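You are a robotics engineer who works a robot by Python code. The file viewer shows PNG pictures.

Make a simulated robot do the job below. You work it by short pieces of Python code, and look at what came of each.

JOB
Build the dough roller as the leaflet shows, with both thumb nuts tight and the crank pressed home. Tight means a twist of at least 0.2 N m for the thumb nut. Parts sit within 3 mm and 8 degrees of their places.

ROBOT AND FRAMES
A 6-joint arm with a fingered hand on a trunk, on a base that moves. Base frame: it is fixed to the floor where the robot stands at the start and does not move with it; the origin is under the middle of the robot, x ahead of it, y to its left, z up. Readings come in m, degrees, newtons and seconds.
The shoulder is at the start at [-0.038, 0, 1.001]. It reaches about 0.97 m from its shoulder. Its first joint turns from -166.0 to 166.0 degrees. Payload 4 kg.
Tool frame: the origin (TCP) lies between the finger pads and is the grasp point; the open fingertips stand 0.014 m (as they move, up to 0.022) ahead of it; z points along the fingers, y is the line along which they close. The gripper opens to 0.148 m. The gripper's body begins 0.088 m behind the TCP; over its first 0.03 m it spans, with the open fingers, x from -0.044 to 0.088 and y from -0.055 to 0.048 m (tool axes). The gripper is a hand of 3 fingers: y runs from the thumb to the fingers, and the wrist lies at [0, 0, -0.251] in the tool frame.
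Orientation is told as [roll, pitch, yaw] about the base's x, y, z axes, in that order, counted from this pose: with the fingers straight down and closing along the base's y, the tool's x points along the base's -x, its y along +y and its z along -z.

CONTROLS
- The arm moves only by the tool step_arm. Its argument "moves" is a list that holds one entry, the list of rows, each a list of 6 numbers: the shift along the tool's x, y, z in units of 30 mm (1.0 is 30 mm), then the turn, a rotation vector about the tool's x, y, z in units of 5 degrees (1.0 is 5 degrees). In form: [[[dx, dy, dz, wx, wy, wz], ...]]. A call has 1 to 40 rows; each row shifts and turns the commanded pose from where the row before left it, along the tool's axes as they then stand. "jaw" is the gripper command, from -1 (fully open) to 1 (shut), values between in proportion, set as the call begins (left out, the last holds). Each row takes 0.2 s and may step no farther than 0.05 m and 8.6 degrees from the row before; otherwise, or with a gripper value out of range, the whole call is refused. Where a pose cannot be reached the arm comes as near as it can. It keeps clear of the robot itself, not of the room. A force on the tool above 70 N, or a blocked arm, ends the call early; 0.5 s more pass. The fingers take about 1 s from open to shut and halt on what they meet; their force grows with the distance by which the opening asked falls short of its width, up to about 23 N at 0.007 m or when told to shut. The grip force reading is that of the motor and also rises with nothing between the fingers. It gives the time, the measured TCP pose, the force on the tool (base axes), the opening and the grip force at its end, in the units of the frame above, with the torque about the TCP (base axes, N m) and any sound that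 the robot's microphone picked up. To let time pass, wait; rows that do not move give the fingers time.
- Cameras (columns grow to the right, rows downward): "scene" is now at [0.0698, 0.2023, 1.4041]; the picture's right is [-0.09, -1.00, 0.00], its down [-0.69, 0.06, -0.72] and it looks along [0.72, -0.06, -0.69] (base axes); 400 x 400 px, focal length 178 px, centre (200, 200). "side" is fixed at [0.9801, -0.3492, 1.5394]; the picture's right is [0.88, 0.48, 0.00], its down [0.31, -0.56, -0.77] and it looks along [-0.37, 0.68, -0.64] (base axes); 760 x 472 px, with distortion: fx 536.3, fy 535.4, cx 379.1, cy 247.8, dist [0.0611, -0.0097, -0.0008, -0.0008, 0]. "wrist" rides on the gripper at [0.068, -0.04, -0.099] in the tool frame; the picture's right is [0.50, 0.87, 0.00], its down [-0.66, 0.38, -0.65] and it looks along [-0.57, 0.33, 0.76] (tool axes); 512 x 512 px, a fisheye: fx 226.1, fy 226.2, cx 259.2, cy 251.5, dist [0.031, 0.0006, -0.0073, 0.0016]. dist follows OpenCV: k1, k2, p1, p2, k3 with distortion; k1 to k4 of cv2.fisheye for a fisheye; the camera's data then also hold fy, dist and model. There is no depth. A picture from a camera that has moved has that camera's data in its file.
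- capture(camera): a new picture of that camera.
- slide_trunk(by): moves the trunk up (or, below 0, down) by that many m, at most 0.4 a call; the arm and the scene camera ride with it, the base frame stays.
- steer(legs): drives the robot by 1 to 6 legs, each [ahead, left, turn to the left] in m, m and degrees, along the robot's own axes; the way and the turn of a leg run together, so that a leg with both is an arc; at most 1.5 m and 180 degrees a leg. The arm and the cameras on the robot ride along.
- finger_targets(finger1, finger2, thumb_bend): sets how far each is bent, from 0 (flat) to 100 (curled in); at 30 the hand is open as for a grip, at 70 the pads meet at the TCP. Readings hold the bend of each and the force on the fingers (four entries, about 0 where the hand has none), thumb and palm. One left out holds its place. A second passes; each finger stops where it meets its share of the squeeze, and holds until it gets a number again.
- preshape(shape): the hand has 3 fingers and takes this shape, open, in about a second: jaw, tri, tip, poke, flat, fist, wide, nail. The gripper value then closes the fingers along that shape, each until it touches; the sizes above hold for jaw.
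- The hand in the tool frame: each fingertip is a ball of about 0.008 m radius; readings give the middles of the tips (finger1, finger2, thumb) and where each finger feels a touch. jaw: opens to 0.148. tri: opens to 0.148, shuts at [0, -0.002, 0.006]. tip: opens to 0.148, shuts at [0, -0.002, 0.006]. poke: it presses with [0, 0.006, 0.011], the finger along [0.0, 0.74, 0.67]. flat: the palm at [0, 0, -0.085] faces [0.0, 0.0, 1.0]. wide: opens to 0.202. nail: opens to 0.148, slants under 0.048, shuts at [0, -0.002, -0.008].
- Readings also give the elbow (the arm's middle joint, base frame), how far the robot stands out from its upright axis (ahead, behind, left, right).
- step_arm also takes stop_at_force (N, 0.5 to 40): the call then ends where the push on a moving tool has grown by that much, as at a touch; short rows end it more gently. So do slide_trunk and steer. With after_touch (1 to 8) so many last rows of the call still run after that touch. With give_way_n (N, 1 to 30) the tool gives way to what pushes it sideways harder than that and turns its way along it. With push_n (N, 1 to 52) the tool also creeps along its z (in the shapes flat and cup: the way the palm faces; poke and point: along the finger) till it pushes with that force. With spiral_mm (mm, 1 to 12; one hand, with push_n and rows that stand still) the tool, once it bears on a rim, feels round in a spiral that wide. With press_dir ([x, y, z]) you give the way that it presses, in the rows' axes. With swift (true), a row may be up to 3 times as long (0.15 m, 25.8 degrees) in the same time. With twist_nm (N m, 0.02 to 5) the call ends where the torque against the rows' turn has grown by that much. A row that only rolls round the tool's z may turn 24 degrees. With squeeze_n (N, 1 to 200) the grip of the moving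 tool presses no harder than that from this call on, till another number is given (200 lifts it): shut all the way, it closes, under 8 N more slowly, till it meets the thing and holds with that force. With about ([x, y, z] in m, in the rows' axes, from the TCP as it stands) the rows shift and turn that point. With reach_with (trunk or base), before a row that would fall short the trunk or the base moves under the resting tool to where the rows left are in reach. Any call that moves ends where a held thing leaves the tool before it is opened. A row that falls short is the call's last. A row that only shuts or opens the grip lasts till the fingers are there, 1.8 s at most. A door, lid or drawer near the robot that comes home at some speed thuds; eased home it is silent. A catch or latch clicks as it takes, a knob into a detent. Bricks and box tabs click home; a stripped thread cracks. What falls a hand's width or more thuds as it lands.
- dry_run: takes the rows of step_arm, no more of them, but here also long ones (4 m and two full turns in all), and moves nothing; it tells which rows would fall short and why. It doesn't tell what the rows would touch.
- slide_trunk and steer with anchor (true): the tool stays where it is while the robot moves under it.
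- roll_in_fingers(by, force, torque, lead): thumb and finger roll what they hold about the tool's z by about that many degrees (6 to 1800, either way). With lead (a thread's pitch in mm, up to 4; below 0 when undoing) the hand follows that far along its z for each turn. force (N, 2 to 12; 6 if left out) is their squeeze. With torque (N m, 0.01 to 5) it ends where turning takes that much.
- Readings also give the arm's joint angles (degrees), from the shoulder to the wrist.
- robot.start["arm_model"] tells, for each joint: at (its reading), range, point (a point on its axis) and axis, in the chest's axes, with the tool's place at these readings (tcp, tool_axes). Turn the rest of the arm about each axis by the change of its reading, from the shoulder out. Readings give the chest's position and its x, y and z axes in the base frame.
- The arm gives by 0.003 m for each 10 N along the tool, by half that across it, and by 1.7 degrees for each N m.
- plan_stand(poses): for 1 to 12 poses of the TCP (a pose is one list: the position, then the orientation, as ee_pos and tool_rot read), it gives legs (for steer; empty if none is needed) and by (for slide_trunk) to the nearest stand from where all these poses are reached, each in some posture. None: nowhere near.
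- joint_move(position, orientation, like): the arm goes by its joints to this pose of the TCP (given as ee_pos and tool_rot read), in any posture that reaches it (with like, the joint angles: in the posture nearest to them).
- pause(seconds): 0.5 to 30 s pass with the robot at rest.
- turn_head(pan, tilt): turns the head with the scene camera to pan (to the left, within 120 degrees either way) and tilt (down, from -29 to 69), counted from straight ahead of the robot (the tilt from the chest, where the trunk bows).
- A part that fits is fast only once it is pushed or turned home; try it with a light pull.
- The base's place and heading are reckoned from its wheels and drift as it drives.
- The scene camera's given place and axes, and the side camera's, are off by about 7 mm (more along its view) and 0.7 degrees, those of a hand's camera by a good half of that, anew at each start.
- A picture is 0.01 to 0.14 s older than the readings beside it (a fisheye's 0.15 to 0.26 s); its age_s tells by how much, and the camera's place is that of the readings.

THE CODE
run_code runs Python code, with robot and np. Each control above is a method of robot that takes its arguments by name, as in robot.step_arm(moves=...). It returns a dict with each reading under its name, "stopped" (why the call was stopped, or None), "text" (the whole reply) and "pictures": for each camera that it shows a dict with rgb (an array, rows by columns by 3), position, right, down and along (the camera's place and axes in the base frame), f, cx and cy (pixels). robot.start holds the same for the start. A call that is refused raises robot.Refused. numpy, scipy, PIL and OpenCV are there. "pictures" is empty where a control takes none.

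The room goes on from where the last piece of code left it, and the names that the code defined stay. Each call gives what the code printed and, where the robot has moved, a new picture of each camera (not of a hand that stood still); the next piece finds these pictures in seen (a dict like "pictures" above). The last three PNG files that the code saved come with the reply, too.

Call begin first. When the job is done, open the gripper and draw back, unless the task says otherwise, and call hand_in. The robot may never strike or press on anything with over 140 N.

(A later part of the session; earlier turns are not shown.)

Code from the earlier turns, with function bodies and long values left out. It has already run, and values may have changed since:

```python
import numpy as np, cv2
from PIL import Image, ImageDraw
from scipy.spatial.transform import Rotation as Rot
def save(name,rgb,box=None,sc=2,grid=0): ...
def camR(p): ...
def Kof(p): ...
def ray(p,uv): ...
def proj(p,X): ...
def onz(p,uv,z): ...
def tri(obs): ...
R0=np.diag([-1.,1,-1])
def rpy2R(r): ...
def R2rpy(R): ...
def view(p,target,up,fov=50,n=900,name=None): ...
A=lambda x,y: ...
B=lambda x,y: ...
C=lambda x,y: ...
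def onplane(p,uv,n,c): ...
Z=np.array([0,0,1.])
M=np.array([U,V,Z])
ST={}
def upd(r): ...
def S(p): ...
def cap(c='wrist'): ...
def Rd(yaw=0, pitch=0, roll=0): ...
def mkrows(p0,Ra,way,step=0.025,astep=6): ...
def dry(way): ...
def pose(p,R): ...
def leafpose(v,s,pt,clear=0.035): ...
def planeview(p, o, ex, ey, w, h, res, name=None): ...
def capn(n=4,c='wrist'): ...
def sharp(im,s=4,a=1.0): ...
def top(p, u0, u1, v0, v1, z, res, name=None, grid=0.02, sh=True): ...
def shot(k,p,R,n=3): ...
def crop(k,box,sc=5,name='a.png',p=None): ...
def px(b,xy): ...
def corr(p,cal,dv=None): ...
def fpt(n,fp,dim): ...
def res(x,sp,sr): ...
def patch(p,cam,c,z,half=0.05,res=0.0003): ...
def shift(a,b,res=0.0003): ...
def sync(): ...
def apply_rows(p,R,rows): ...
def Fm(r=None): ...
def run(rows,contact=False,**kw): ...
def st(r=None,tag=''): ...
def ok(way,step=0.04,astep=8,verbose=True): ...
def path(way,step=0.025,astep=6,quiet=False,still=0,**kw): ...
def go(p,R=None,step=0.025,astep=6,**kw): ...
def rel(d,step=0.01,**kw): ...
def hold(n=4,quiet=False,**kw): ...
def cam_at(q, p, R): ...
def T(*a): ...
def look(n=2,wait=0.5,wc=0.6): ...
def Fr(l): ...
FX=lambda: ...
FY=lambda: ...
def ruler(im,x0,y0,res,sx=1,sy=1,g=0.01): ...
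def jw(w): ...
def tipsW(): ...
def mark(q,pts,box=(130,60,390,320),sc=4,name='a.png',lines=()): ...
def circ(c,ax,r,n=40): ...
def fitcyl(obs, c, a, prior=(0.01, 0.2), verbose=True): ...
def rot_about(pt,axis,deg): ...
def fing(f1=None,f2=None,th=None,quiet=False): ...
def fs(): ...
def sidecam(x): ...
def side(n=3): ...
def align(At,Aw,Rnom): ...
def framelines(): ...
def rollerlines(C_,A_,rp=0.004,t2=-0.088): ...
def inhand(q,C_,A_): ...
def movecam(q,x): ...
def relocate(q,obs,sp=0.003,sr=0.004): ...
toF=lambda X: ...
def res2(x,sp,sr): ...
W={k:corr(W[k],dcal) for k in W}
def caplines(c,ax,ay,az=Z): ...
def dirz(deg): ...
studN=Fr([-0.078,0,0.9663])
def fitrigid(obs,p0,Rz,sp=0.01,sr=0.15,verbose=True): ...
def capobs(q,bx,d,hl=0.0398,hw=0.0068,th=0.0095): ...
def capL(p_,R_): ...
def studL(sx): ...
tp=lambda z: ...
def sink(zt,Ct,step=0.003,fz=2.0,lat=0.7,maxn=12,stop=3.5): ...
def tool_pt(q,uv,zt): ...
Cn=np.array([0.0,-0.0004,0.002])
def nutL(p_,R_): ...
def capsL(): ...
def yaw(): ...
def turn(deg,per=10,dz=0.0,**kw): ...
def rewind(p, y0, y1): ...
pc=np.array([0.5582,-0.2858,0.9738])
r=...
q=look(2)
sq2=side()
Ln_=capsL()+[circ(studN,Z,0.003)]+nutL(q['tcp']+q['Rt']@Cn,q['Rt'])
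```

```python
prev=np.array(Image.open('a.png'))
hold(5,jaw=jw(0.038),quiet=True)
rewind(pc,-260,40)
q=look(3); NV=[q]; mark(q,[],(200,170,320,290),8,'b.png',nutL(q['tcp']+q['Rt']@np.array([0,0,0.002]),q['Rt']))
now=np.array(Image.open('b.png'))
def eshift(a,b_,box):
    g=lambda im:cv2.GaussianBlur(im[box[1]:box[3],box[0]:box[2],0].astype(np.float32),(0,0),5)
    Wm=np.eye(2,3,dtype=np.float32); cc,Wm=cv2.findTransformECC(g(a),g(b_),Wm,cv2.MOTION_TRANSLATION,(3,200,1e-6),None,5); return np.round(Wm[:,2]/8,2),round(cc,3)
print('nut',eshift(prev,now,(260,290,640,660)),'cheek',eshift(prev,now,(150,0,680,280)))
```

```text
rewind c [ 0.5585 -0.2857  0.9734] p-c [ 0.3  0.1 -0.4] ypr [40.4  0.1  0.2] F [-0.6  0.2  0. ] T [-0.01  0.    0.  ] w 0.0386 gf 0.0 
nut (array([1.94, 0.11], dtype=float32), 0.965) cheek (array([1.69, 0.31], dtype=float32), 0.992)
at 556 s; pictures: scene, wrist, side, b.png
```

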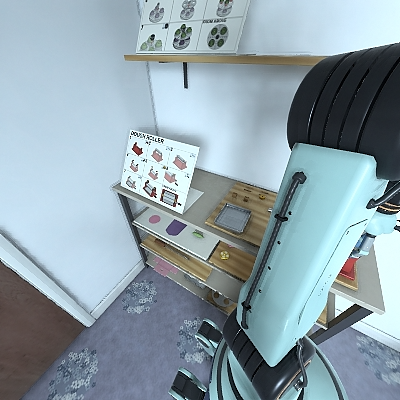

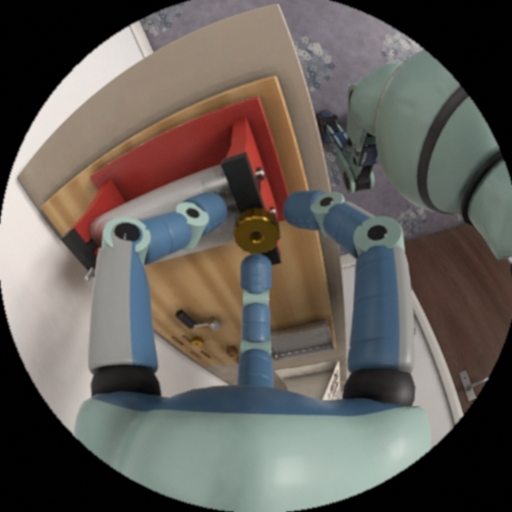

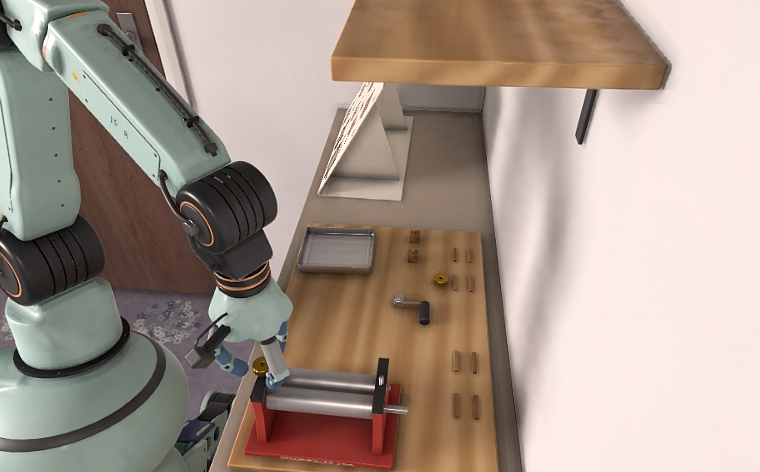

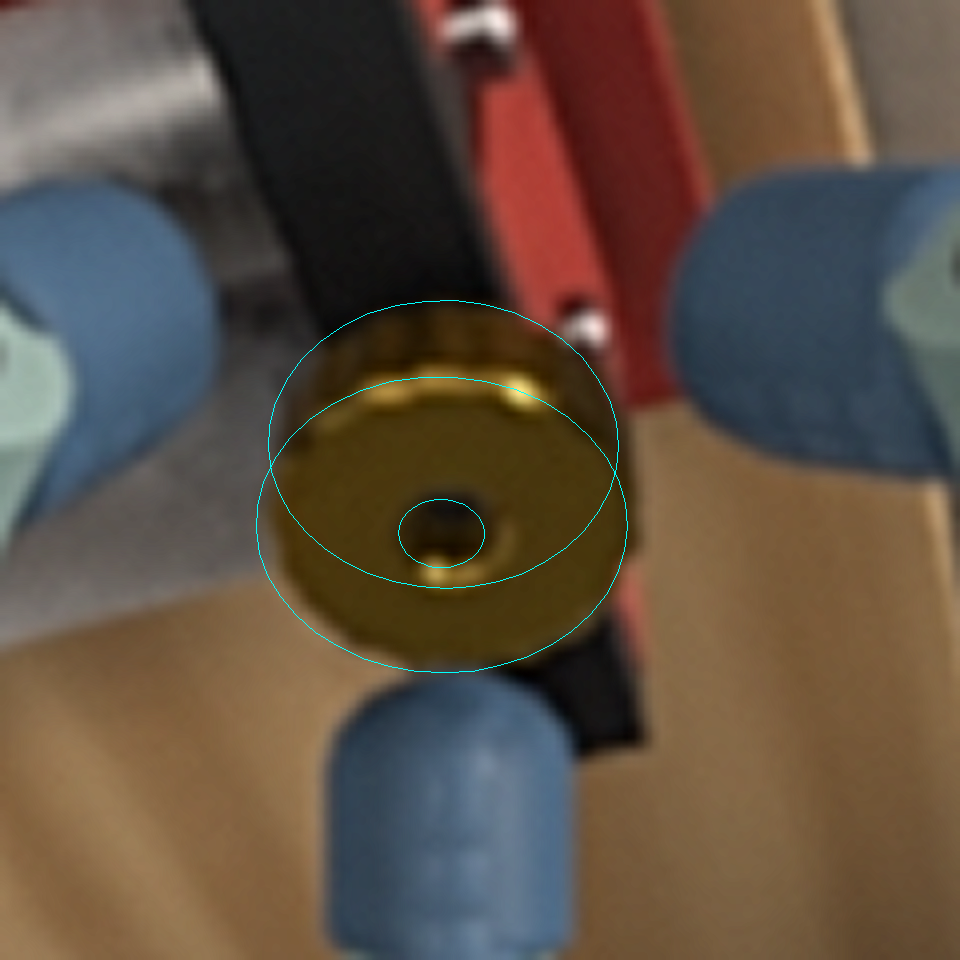

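```python
def nutshift(qa,qb,boxn=(232,205,282,252),boxc=(215,150,290,203)):
    out=[]
    for box in(boxn,boxc):
        g=lambda q_:cv2.resize(q_['rgb'][box[1]:box[3],box[0]:box[2],0].astype(np.float32),None,fx=4,fy=4,interpolation=cv2.INTER_CUBIC)
        Wm=np.eye(2,3,dtype=np.float32); cc,Wm=cv2.findTransformECC(g(qa),g(qb),Wm,cv2.MOTION_TRANSLATION,(3,200,1e-6),None,5); out.append(Wm[:,2]/4)
    print('nut',out[0],'cap',out[1],'rel',out[0]-out[1])
def cycle(pc,sq=12,tw=0.15,push=1.5,y0=40,n=3):
    hold(5,jaw=jw(0.028),quiet=True,squeeze_n=sq); hold(6,jaw=jw(0.012),quiet=True); fs()
    for i in range(n):
        r=turn(100,push_n=push,twist_nm=tw); print('    ',toF(ST['p']),r['finger forces'],np.round(np.array(r['fingertips'])*1000,1).tolist())
        if r['stopped']: return True
    return False
stp=cycle(pc)
if not stp:
    hold(5,jaw=jw(0.038),quiet=True); rewind(pc,-260,40); q=look(3); NV.append(q); nutshift(NV[-2],NV[-1])
    crop(None,(200,170,320,290),8,'b.png',q);
```

```text
bend [64.0, 65.0, 64.0] ff [10.3, 9.5, 0.1, 0.0, 9.3, 0.1] tips [[16.3, 8.9, 5.3], [-15.4, 9.1, 5.2], [0.8, -18.3, 5.3]] F [-0.2  0.  -0. ]
turn c [ 0.5596 -0.2874  0.9701] p-c [0. 0. 0.] ypr [-60.1   0.2  -0.3] F [-1.8 -1.8  2.1] T [-0.02  0.03  0.03] w 0.0233 gf 11.9 
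    {'touch': [[0.0109, 0.0059, 0.0048], [-0.0105, 0.0052, 0.0049], [-0.0005, -0.0131, 0.0049]]}
     [-0.0769 -0.0024  0.9701] [9.6, 9.9, 0.0, 0.1, 11.5, 0.0] [[16.3, 8.9, 5.3], [-15.1, 8.7, 4.3], [0.8, -18.3, 5.3]]
turn c [ 0.5572 -0.2867  0.9711] p-c [0. 0. 0.] ypr [-159.8    0.4    0.1] F [-2.  -0.9  2.5] T [-0.04  0.02  0.03] w 0.0233 gf 12.2 
    {'touch': [[0.0106, 0.0065, 0.0057], [-0.0118, 0.0064, 0.0055], [0.0001, -0.0127, 0.004]]}
     [-0.0792 -0.0018  0.9711] [10.2, 11.9, 0.0, 0.1, 10.3, 0.0] [[14.3, 9.0, 5.1], [-15.1, 8.7, 4.3], [0.8, -18.3, 5.3]]
turn c [ 0.5587 -0.2855  0.9715] p-c [0. 0. 0.] ypr [100.1  -0.1   0.1] F [-3.2  2.7  1.3] T [-0.02  0.04  0.04] w 0.0233 gf 12.0 
    {'touch': [[0.0115, 0.0069, 0.0052], [-0.0105, 0.0066, 0.0051], [-0.0003, -0.012, 0.0044]]}
     [-0.0778 -0.0005  0.9715] [11.0, 11.0, 0.0, 0.0, 9.3, 0.0] [[15.8, 8.6, 4.0], [-14.9, 10.5, 5.1], [-0.3, -16.8, 5.1]]
rewind c [ 0.559  -0.2863  0.9739] p-c [ 0.8 -0.5  0.1] ypr [39.9  0.1  0.1] F [0.8 0.2 0.4] T [-0.03 -0.01 -0.02] w 0.0383 gf 0.2 
nut [ 0.6227 -0.9649] cap [-0.5177  0.3955] rel [ 1.1405 -1.3604]
at 577 s; pictures: scene, wrist, side, b.png
```

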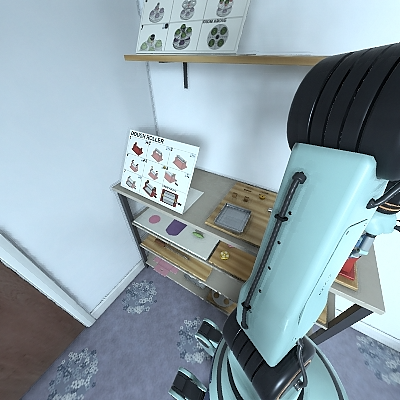

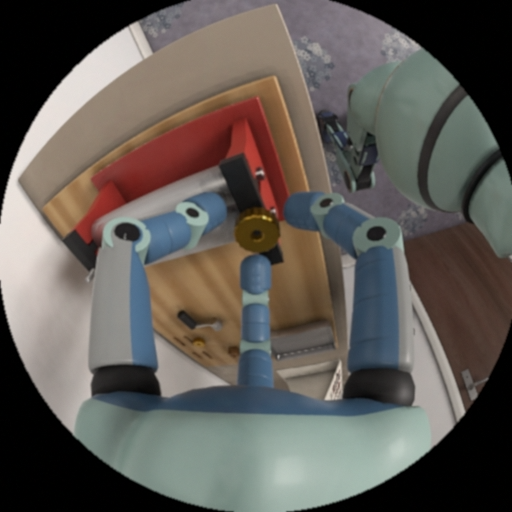

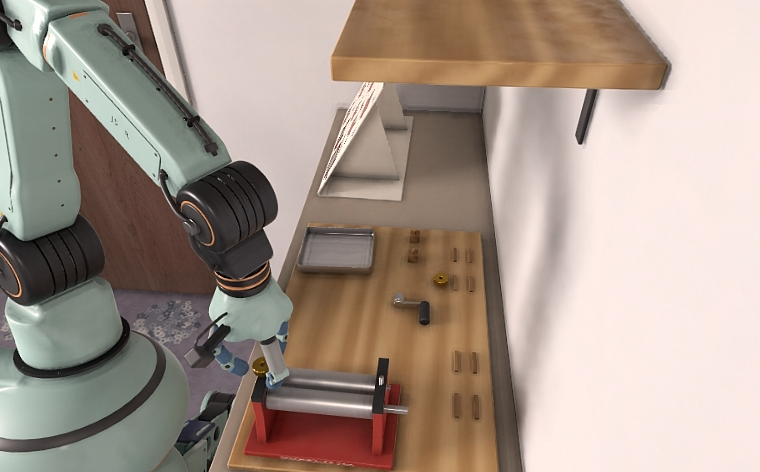

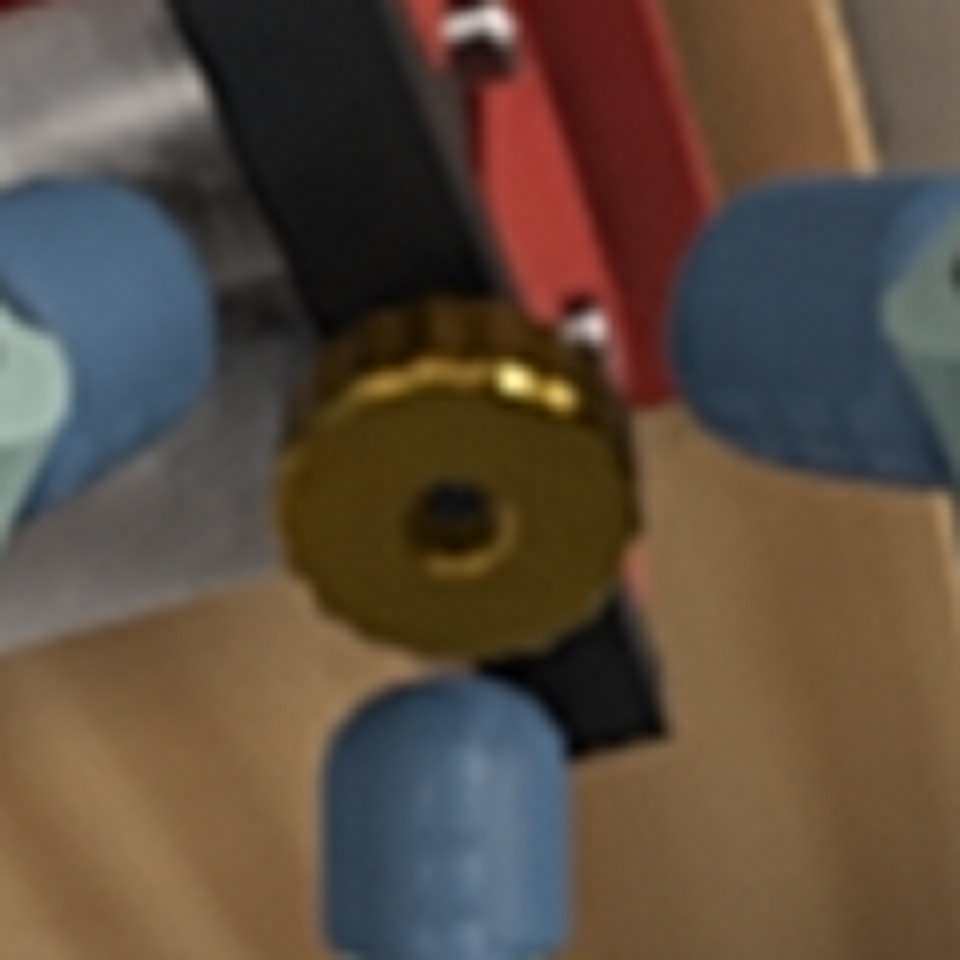

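```python
import inspect
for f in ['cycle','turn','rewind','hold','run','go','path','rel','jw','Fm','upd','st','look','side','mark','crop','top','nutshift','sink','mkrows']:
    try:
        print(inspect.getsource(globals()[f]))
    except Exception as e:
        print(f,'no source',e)
print(pc, ST['p'], ST['cp'], yaw())
```

```text
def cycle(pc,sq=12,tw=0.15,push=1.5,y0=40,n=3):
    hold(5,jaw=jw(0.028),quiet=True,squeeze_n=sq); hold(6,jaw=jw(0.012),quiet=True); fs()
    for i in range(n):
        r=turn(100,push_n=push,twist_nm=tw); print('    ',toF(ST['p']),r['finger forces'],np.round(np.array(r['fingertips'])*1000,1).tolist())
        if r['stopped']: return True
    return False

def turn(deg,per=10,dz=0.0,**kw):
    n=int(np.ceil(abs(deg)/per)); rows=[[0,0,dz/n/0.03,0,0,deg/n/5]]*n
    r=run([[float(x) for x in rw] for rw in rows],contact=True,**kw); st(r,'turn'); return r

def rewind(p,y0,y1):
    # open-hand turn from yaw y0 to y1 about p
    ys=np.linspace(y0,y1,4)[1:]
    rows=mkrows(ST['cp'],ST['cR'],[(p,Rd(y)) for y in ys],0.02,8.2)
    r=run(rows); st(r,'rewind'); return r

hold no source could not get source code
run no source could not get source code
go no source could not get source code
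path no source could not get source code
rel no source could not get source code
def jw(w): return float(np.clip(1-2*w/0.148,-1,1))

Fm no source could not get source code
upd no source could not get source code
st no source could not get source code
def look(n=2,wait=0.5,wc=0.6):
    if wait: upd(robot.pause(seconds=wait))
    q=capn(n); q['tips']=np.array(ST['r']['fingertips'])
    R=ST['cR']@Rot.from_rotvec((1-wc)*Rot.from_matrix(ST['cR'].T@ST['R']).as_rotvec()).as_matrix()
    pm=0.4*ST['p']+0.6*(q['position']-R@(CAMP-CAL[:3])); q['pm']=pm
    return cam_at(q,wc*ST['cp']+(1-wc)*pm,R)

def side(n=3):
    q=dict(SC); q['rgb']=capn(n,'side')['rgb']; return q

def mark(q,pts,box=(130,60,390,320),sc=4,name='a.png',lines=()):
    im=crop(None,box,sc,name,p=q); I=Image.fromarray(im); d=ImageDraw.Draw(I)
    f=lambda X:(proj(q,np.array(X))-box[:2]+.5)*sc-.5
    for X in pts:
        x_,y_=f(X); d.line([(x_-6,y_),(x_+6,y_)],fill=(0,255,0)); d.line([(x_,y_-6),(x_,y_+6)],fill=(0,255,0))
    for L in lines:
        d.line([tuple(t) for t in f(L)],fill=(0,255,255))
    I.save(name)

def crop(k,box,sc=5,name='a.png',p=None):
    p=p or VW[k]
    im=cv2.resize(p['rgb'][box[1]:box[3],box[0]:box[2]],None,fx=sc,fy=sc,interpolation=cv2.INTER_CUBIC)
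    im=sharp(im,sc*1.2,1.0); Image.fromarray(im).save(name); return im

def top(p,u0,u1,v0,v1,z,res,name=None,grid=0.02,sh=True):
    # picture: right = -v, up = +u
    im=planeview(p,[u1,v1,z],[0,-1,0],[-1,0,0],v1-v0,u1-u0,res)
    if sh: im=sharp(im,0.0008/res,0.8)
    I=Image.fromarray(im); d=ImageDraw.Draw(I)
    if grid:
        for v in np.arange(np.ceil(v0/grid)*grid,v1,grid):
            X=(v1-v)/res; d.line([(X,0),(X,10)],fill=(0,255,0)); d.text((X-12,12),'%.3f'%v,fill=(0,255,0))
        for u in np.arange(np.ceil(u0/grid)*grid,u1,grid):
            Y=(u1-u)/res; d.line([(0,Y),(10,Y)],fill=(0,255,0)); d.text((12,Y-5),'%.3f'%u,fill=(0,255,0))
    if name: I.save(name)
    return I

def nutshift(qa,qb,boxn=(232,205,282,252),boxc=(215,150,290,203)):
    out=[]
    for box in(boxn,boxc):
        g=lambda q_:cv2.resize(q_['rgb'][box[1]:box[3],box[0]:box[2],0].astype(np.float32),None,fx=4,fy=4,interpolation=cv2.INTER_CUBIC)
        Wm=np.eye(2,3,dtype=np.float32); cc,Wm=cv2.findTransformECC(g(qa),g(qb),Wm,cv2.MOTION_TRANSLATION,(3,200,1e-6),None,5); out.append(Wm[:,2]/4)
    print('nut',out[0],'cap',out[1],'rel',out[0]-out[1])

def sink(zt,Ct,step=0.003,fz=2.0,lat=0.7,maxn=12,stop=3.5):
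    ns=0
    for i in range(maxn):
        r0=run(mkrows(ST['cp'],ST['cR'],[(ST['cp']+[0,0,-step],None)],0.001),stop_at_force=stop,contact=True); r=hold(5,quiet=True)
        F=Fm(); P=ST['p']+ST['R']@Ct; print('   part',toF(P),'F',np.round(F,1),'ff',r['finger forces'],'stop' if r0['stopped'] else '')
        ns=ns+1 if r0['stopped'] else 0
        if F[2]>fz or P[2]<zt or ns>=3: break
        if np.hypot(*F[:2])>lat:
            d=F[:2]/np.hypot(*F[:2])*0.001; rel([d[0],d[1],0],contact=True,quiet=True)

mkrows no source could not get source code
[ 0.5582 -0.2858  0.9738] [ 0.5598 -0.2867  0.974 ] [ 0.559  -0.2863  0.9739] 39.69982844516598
at 577 s; pictures: none, as the robot has not moved
```

```python
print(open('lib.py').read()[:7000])
q=look(2); W['n1a']=q
crop(None,(170,110,350,300),4,'a.png',q)
s=side(3); 
c=proj(s,Fr([-0.078,0,0.955])); print(c)
crop(None,(int(c[0])-50,int(c[1])-50,int(c[0])+50,int(c[1])+40),8,'b.png',s)
```

```text
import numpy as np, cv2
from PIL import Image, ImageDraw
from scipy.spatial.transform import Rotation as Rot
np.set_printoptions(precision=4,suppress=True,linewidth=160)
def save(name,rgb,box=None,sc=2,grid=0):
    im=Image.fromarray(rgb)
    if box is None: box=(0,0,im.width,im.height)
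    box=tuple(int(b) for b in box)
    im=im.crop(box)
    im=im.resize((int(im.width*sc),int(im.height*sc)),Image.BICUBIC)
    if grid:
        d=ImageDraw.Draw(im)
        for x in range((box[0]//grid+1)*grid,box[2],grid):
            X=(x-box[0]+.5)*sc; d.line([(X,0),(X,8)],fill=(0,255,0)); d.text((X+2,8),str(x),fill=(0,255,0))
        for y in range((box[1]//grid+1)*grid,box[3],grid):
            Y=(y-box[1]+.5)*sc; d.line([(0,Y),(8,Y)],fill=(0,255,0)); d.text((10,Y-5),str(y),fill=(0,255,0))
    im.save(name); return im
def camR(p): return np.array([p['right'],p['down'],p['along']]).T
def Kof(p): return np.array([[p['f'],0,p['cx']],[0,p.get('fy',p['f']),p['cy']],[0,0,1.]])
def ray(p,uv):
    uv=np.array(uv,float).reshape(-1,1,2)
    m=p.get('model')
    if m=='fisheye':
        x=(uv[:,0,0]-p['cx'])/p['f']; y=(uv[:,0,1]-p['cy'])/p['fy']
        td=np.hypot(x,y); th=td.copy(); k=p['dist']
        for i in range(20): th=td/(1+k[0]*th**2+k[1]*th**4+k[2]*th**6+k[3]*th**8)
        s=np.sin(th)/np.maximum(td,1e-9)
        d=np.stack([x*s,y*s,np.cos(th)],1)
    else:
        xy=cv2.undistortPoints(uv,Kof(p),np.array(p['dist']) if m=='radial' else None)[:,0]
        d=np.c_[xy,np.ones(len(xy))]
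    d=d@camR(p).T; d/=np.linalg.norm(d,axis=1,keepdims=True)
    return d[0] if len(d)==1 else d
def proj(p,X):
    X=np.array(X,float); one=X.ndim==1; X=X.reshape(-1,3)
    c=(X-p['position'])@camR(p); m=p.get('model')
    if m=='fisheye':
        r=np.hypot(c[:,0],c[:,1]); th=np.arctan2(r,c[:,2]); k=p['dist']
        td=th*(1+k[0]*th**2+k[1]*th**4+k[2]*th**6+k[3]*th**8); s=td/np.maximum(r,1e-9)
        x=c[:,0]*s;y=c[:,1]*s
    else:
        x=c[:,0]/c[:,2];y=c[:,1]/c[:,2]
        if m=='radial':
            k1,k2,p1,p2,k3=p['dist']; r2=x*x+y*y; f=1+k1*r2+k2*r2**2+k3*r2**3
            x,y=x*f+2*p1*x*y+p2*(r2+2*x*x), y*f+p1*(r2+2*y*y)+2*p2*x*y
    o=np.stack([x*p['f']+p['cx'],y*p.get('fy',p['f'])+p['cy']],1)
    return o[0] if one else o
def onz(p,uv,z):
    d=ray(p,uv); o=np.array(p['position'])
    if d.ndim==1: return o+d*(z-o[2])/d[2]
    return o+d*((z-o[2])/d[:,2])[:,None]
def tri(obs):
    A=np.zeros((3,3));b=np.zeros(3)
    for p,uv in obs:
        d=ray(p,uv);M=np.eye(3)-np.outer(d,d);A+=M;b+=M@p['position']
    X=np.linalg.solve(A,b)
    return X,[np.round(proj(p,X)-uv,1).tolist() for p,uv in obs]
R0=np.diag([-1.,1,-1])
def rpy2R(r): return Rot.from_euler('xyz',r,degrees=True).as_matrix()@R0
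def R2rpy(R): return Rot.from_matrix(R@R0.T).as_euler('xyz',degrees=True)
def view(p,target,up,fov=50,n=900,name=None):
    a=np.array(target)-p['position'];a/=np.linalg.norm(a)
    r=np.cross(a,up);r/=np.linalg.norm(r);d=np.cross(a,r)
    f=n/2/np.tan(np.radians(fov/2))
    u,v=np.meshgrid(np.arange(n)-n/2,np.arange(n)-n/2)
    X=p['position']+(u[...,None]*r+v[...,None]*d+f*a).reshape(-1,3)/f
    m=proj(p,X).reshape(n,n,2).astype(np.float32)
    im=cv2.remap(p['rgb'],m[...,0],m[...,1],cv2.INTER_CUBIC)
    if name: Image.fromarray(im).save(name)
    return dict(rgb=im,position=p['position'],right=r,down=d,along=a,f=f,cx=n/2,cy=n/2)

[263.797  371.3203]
at 577 s; pictures: scene, wrist, side, a.png, b.png
```

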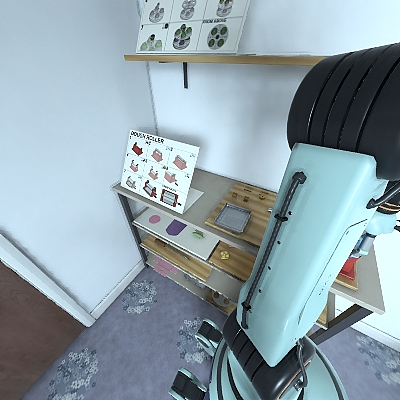

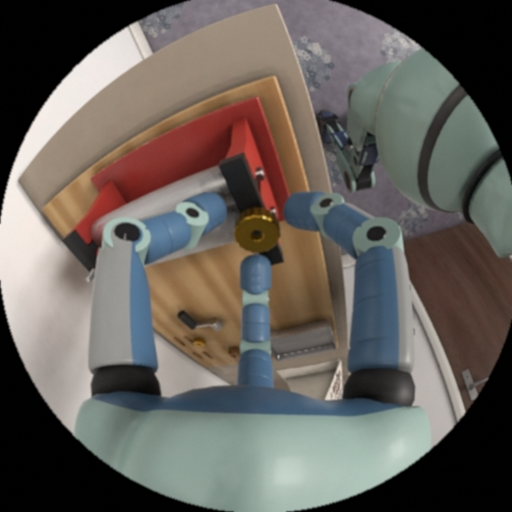

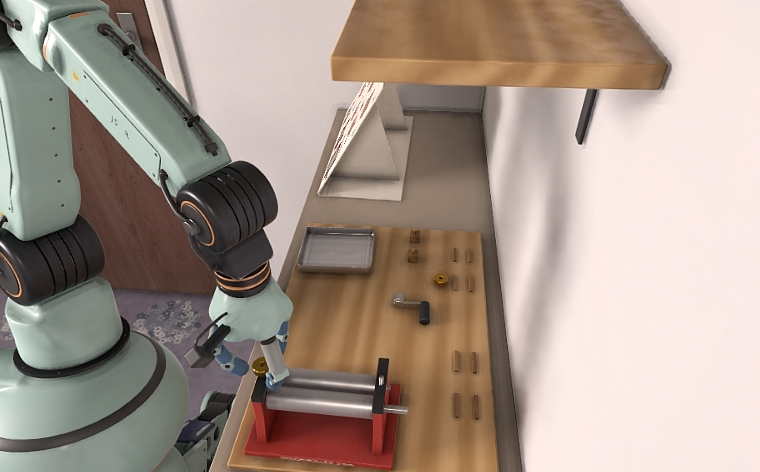

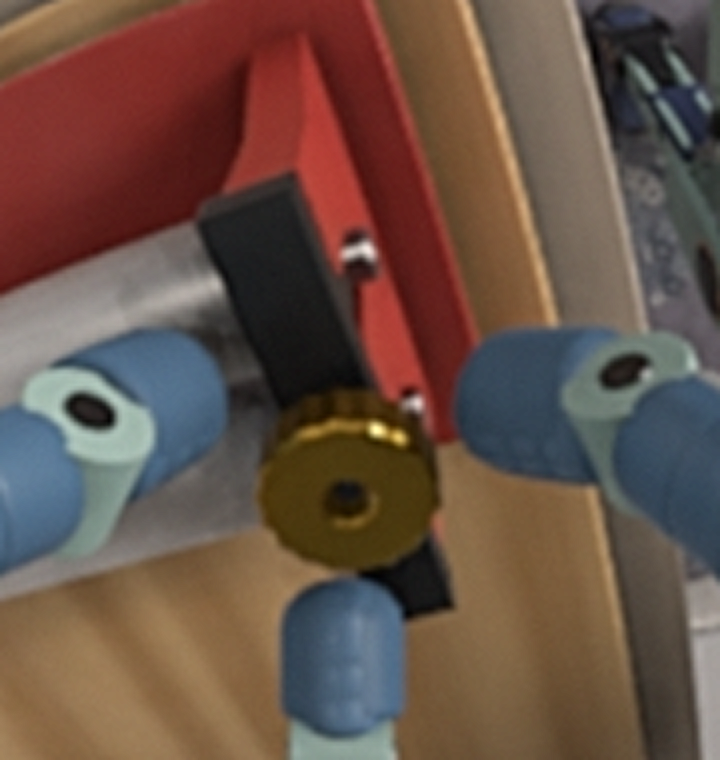

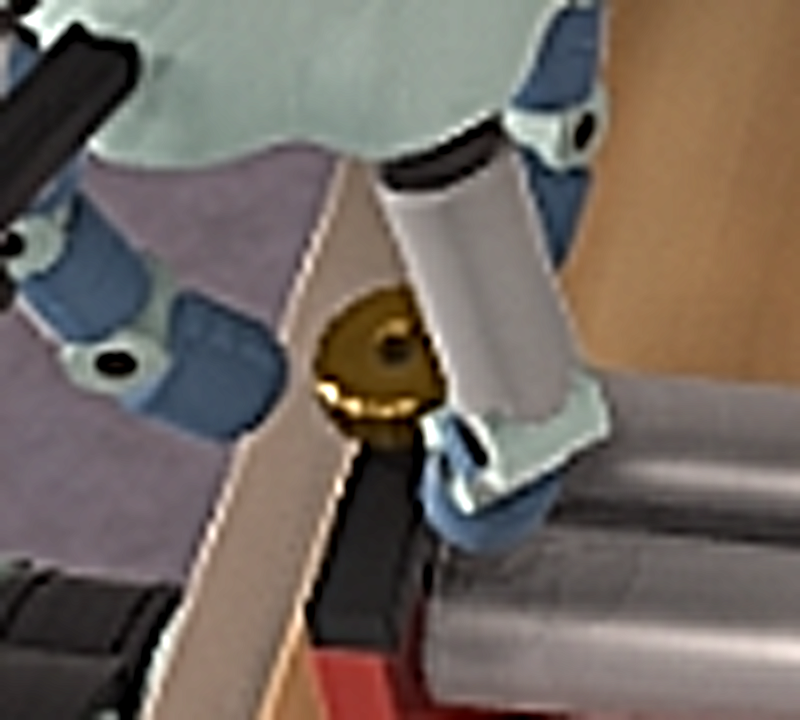

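```python
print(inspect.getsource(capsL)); 
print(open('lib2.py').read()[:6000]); 
mark(q,[],(180,130,320,290),6,'a.png',lines=capsL())
```

```text
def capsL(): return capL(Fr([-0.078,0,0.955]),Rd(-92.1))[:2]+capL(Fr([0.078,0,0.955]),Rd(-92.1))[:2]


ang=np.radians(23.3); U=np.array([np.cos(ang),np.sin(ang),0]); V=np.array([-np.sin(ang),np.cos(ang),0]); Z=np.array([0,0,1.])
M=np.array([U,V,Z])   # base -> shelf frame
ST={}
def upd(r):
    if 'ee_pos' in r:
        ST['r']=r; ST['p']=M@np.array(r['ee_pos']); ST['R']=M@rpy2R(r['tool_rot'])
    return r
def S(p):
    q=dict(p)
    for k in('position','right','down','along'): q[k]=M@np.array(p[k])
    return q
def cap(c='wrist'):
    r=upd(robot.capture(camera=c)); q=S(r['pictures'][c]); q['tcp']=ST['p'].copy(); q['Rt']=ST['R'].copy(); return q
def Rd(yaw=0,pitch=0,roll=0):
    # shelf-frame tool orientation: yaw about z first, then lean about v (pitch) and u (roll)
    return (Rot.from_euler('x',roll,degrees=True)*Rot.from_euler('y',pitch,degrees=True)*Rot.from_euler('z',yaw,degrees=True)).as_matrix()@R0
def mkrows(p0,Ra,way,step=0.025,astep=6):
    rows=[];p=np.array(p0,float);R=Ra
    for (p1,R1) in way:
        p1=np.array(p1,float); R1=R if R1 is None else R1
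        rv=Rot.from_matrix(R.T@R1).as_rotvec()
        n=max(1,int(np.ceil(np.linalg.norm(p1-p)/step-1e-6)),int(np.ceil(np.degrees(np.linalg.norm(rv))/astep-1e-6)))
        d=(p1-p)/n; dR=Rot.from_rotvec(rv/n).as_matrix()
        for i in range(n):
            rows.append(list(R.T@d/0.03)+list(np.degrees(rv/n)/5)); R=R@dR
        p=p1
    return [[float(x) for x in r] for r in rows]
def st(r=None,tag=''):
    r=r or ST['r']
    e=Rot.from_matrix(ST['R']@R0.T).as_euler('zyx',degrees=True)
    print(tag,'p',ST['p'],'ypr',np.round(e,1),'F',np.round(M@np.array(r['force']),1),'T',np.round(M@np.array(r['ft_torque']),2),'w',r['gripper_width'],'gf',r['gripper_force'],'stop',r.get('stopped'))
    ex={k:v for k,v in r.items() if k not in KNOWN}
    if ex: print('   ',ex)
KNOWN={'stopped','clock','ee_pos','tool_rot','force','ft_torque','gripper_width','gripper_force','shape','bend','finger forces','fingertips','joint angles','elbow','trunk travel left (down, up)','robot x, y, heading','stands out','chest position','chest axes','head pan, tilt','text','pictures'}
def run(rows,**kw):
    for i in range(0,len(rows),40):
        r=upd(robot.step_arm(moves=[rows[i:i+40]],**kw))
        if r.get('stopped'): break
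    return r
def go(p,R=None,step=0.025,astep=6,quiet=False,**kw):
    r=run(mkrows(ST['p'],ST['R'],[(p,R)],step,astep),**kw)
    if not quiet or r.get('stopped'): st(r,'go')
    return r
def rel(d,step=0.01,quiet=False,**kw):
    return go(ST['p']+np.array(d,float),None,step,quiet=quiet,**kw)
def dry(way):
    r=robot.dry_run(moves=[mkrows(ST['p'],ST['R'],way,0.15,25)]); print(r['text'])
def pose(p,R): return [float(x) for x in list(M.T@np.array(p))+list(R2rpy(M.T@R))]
at 577 s; pictures: a.png
```

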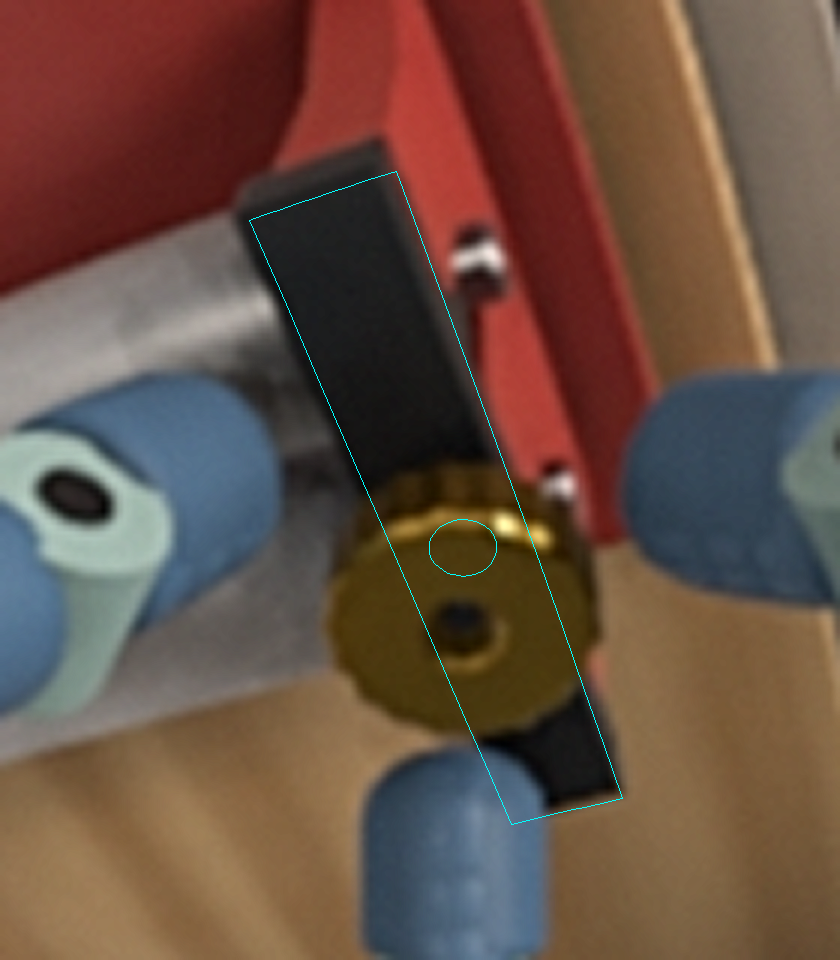

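```python
pc=np.array([0.5585,-0.286,0.9722])
go(pc,Rd(40),step=0.002); hold(3); T0=M@np.array(ST['r']['ft_torque']); 
hold(5,jaw=jw(0.028),quiet=True,squeeze_n=14); hold(6,jaw=jw(0.012)); fs()
for i in range(3):
    r=turn(100,per=8,twist_nm=0.14); print('    ',toF(ST['p']),r['finger forces'],np.round(np.array(r['fingertips'])*1000,1).tolist())
    if r['stopped']: break
hold(4)
q=look(2); W['n1b']=q
mark(q,[],(180,130,330,320),5,'a.png',lines=capsL())
```

```text
c [ 0.5589 -0.2864  0.9718] p-c [ 0.7 -0.8 -0.8] ypr [39.7  0.2  0.2] F [ 0.7  0.3 -0.1] T [ 0.   -0.02  0.05] w 0.0381 gf 0.0 
    {'touch': [None, [-0.021, 0.0165, 0.0147], None]}
hold c [ 0.5589 -0.2864  0.9718] p-c [ 0.7 -0.9 -0.7] ypr [39.7  0.1  0.2] F [-0.4 -0.  -0.4] T [-0.01 -0.01  0.02] w 0.0383 gf 0.0 
hold c [ 0.5589 -0.2864  0.9718] p-c [ 0.5 -0.9 -1.1] ypr [39.7  0.2  0.1] F [-0.5 -0.4  0.3] T [-0.04 -0.01  0.  ] w 0.0218 gf 9.7 
    {'touch': [[0.0121, 0.0062, 0.0068], [-0.0112, 0.0056, 0.0046], [0.0008, -0.0116, 0.005]]}
   bend [64.0, 65.0, 64.0] ff [9.6, 8.4, 0.1, 0.1, 8.5, 0.0] tips [[16.6, 9.6, 6.0], [-15.2, 8.5, 5.0], [0.4, -17.1, 5.0]] F [-0.5 -0.4  0.3]
turn c [ 0.5586 -0.2869  0.9704] p-c [0. 0. 0.] ypr [-48.5   0.3   0.1] F [-1.5 -2.4 -0.7] T [-0.03  0.09  0.17] w 0.0213 gf 14.1 STOP stopped in row 12: the torque grew by the amount asked; the commanded 
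    {'touch': [[0.0131, 0.0061, 0.0099], [-0.0115, 0.0057, 0.0048], [0.0003, -0.0113, 0.0045]]}
     [-0.0779 -0.002   0.9704] [19.1, 13.8, 0.0, 0.1, 11.7, 0.0] [[17.3, 5.7, 5.3], [-16.4, 8.8, 4.9], [0.4, -17.1, 5.0]]
hold c [ 0.5586 -0.2869  0.9704] p-c [-0.4 -0.   0. ] ypr [-48.2   0.5   0.1] F [-2.  -1.6  0.4] T [0.02 0.12 0.23] w 0.0213 gf 13.8 
    {'touch': [[0.0125, 0.0068, 0.0109], [-0.0129, 0.006, 0.0052], [0.0001, -0.0117, 0.0061]]}
at 586 s; pictures: scene, wrist, side, a.png
```

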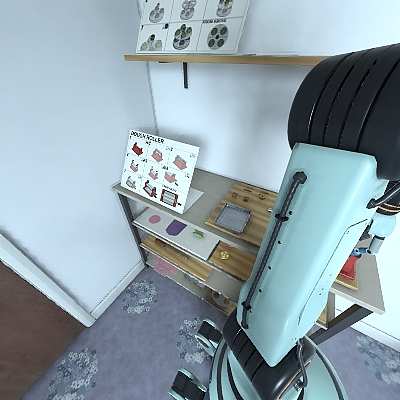

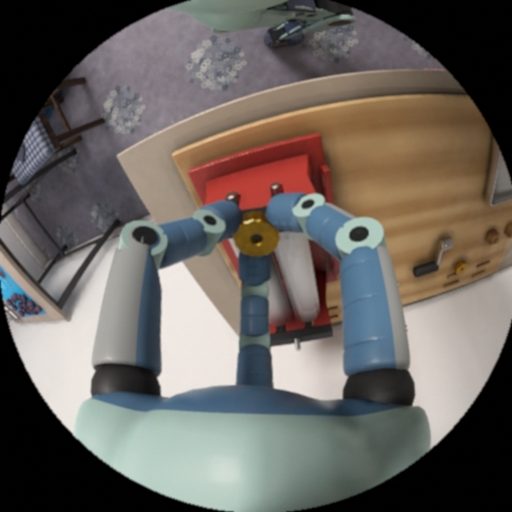

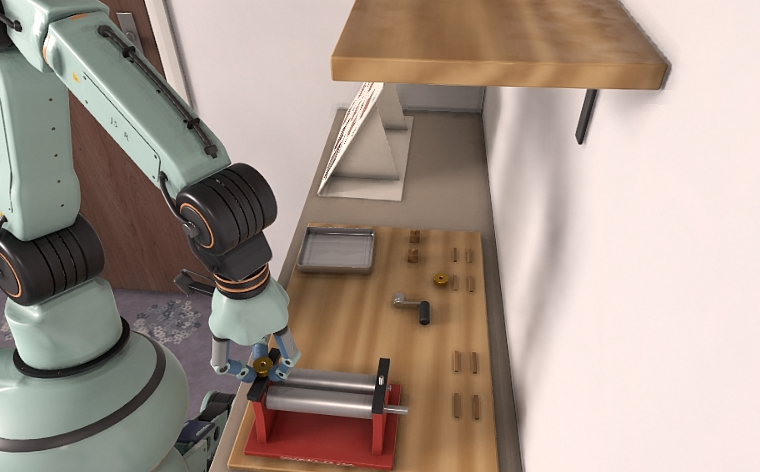

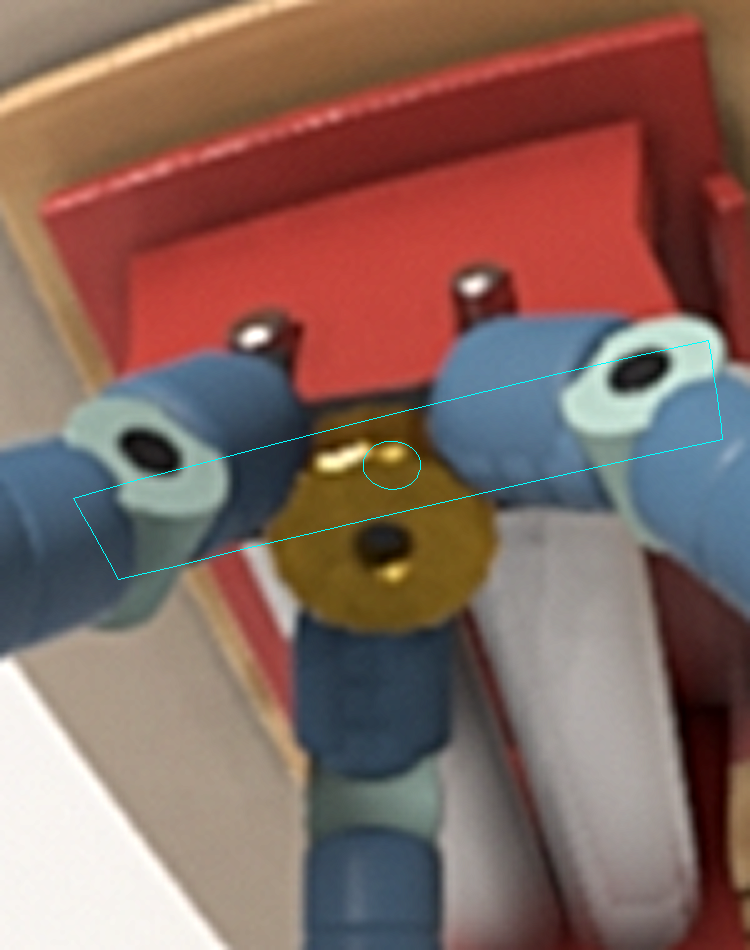

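```python
hold(5,jaw=jw(0.045)); rel([0,0,0.02],contact=True)
q=look(2); W['n1c']=q
mark(q,[],(170,130,340,300),5,'a.png',lines=capsL())
s=side(3)
mark(s,[],(220,330,320,430),8,'b.png',lines=capsL())
```

```text
hold c [ 0.5586 -0.2869  0.9704] p-c [0.1 0.4 0.6] ypr [-48.7   0.2   0.1] F [-0.7 -0.4  0. ] T [-0.02 -0.01 -0.01] w 0.0464 gf 0.1 
 c [ 0.5586 -0.2869  0.9904] p-c [0.4 1.7 1.8] ypr [-48.7   0.1   0. ] F [-1.6 -0.2 -0.7] T [-0.   -0.01  0.  ] w 0.0463 gf 0.0
at 590 s; pictures: scene, wrist, side, a.png, b.png
```

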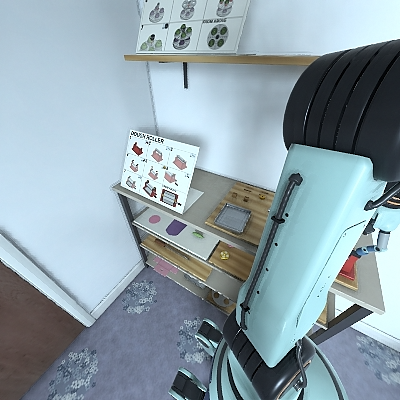

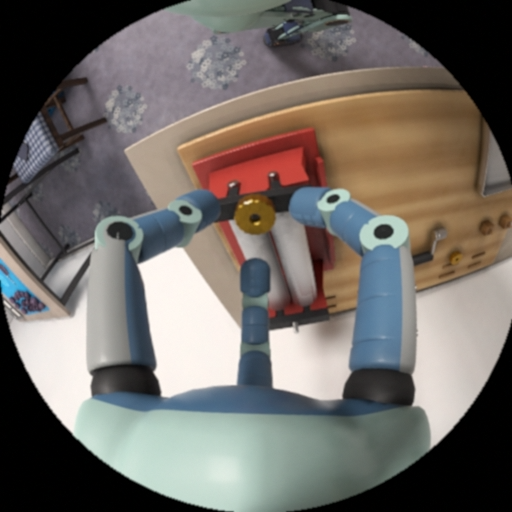

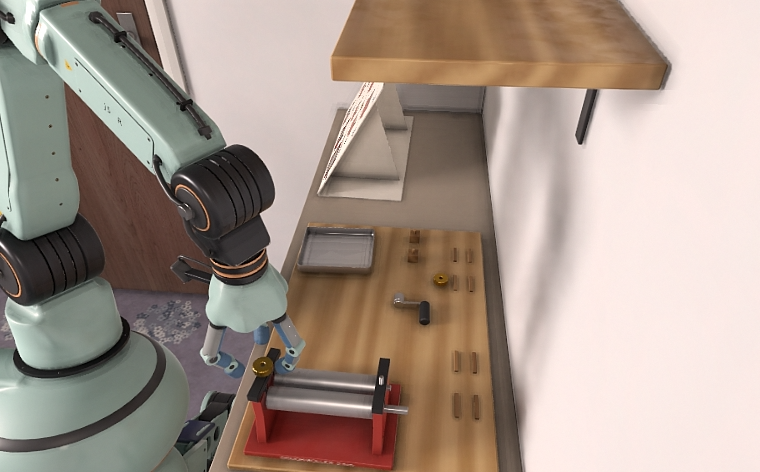

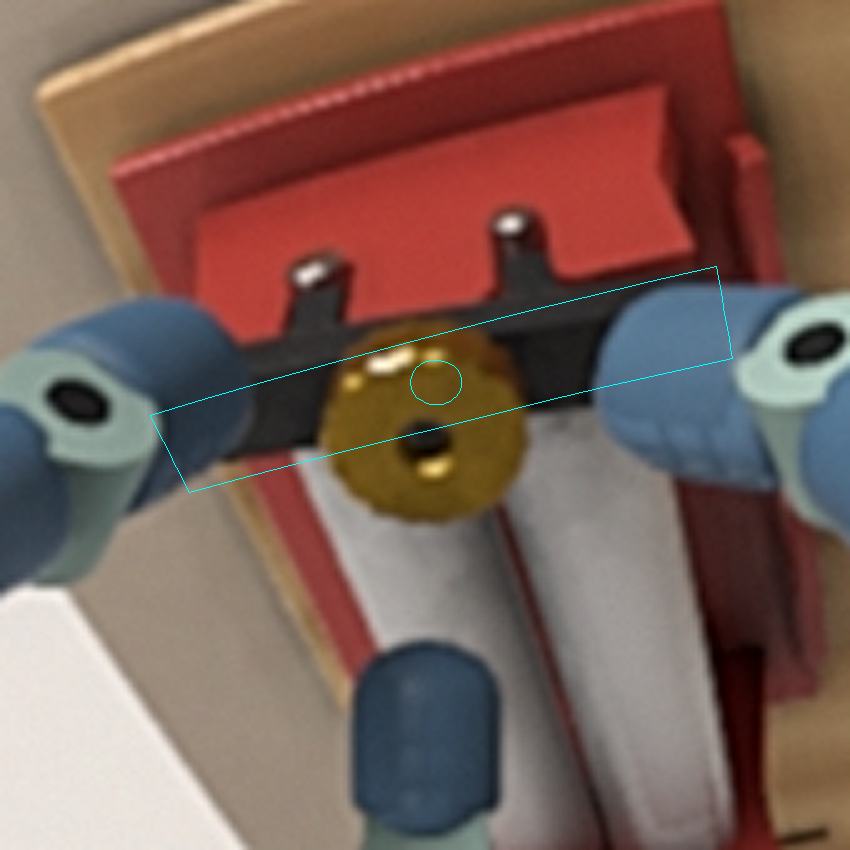

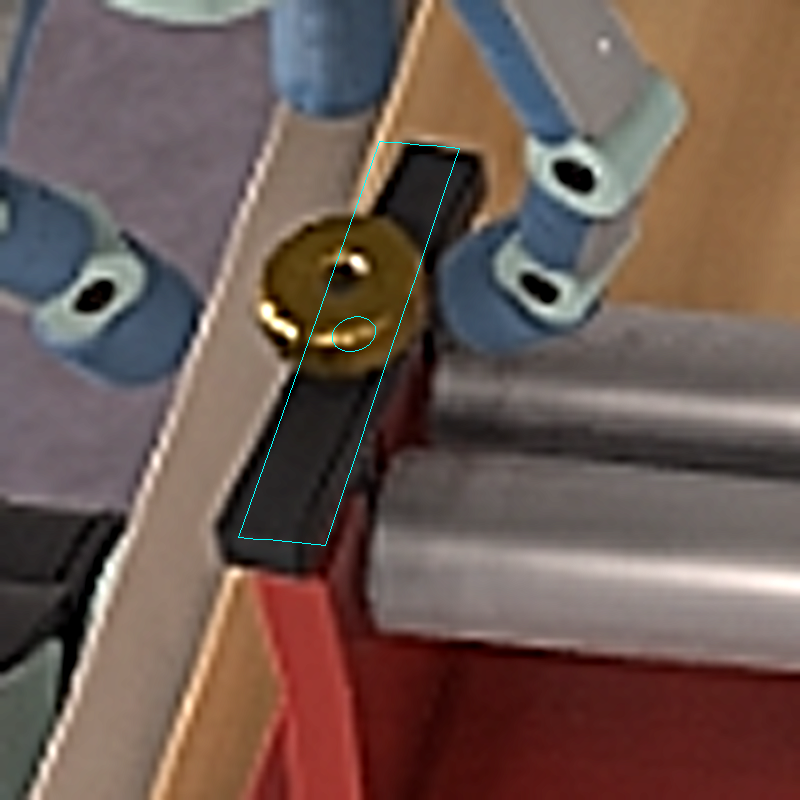

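```python
ST['cp']=ST['cp']+[0,0,0.0014]
def tq(n=5):
    r=hold(n,quiet=True); T=M@np.array(r['ft_torque']); print('   Tz %.3f'%T[2],'F',np.round(Fm(),1),'ff',r['finger forces'],'touch',r.get('touch'),'yaw %.1f'%yaw()); return T[2]
pc=np.array([0.5587,-0.2862,0.9742])
rewind(ST['cp'].copy(),-48.7,20)
go(pc,Rd(20),step=0.004); hold(4,jaw=jw(0.036)); tq()
hold(5,jaw=jw(0.028),quiet=True,squeeze_n=12); hold(6,jaw=jw(0.012)); fs(); tq()
q=look(2); W['n1d']=q
r=turn(30,per=5,twist_nm=0.12); tq()
q2=look(2); W['n1e']=q2
mark(q,[],(180,150,330,300),5,'a.png',lines=capsL());mark(q2,[],(180,150,330,300),5,'b.png',lines=capsL())
```

```text
rewind c [ 0.5586 -0.2869  0.9918] p-c [0.3 2.3 0.1] ypr [19.9 -0.1 -0.1] F [ 0.8 -0.2 -0.4] T [-0.03  0.    0.01] w 0.0463 gf 0.0 
 c [ 0.559  -0.2858  0.9733] p-c [ 0.3  0.4 -0.9] ypr [19.8 -0.  -0.1] F [ 0.1 -0.5 -0.2] T [-0.01  0.    0.02] w 0.0463 gf 0.0 
hold c [ 0.559  -0.2858  0.9733] p-c [ 0.4  0.6 -0.8] ypr [19.8 -0.1 -0.1] F [-0.2 -0.   0.1] T [-0.02  0.01 -0.01] w 0.0364 gf 0.1 
   Tz 0.000 F [-0.1 -0.   0. ] ff [0.0, 0.0, 0.0, 0.1, 0.0, 0.0] touch None yaw 19.8
hold c [ 0.559  -0.2858  0.9733] p-c [ 0.2  0.6 -0.9] ypr [19.8 -0.3 -0.1] F [-1.1  0.   0. ] T [-0.02  0.01 -0.01] w 0.0283 gf 8.3 
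    {'touch': [[0.0105, 0.0061, 0.005], [-0.0107, 0.0062, 0.0037], [-0.0006, -0.0136, 0.0041]]}
   bend [65.0, 66.0, 62.0] ff [5.7, 4.5, 0.0, 0.1, 4.4, 0.0] tips [[15.7, 9.9, 5.6], [-14.7, 8.6, 4.1], [-0.4, -19.2, 4.0]] F [-1.1  0.   0. ]
   Tz -0.030 F [-1.3  0.2 -0.2] ff [5.9, 4.5, 0.0, 0.0, 4.4, 0.0] touch [[0.0111, 0.0062, 0.005], [-0.0101, 0.0053, 0.0039], [-0.0006, -0.0135, 0.0045]] yaw 19.8
turn c [ 0.559  -0.2858  0.9733] p-c [ 0.2  0.2 -1.1] ypr [-10.1  -0.1  -0.3] F [1.7 0.2 0. ] T [ 0.   -0.02  0.04] w 0.0282 gf 8.4 
    {'touch': [[0.0115, 0.0069, 0.0043], [-0.0098, 0.0063, 0.0035], [0.0, -0.0136, 0.0037]]}
   Tz 0.050 F [ 1.3  0.9 -0.1] ff [5.9, 5.8, 0.1, 0.1, 4.8, 0.0] touch [[0.0103, 0.0062, 0.0048], [-0.0097, 0.0054, 0.0043], [0.0, -0.0128, 0.0034]] yaw -10.0
at 604 s; pictures: scene, wrist, side, a.png, b.png
```

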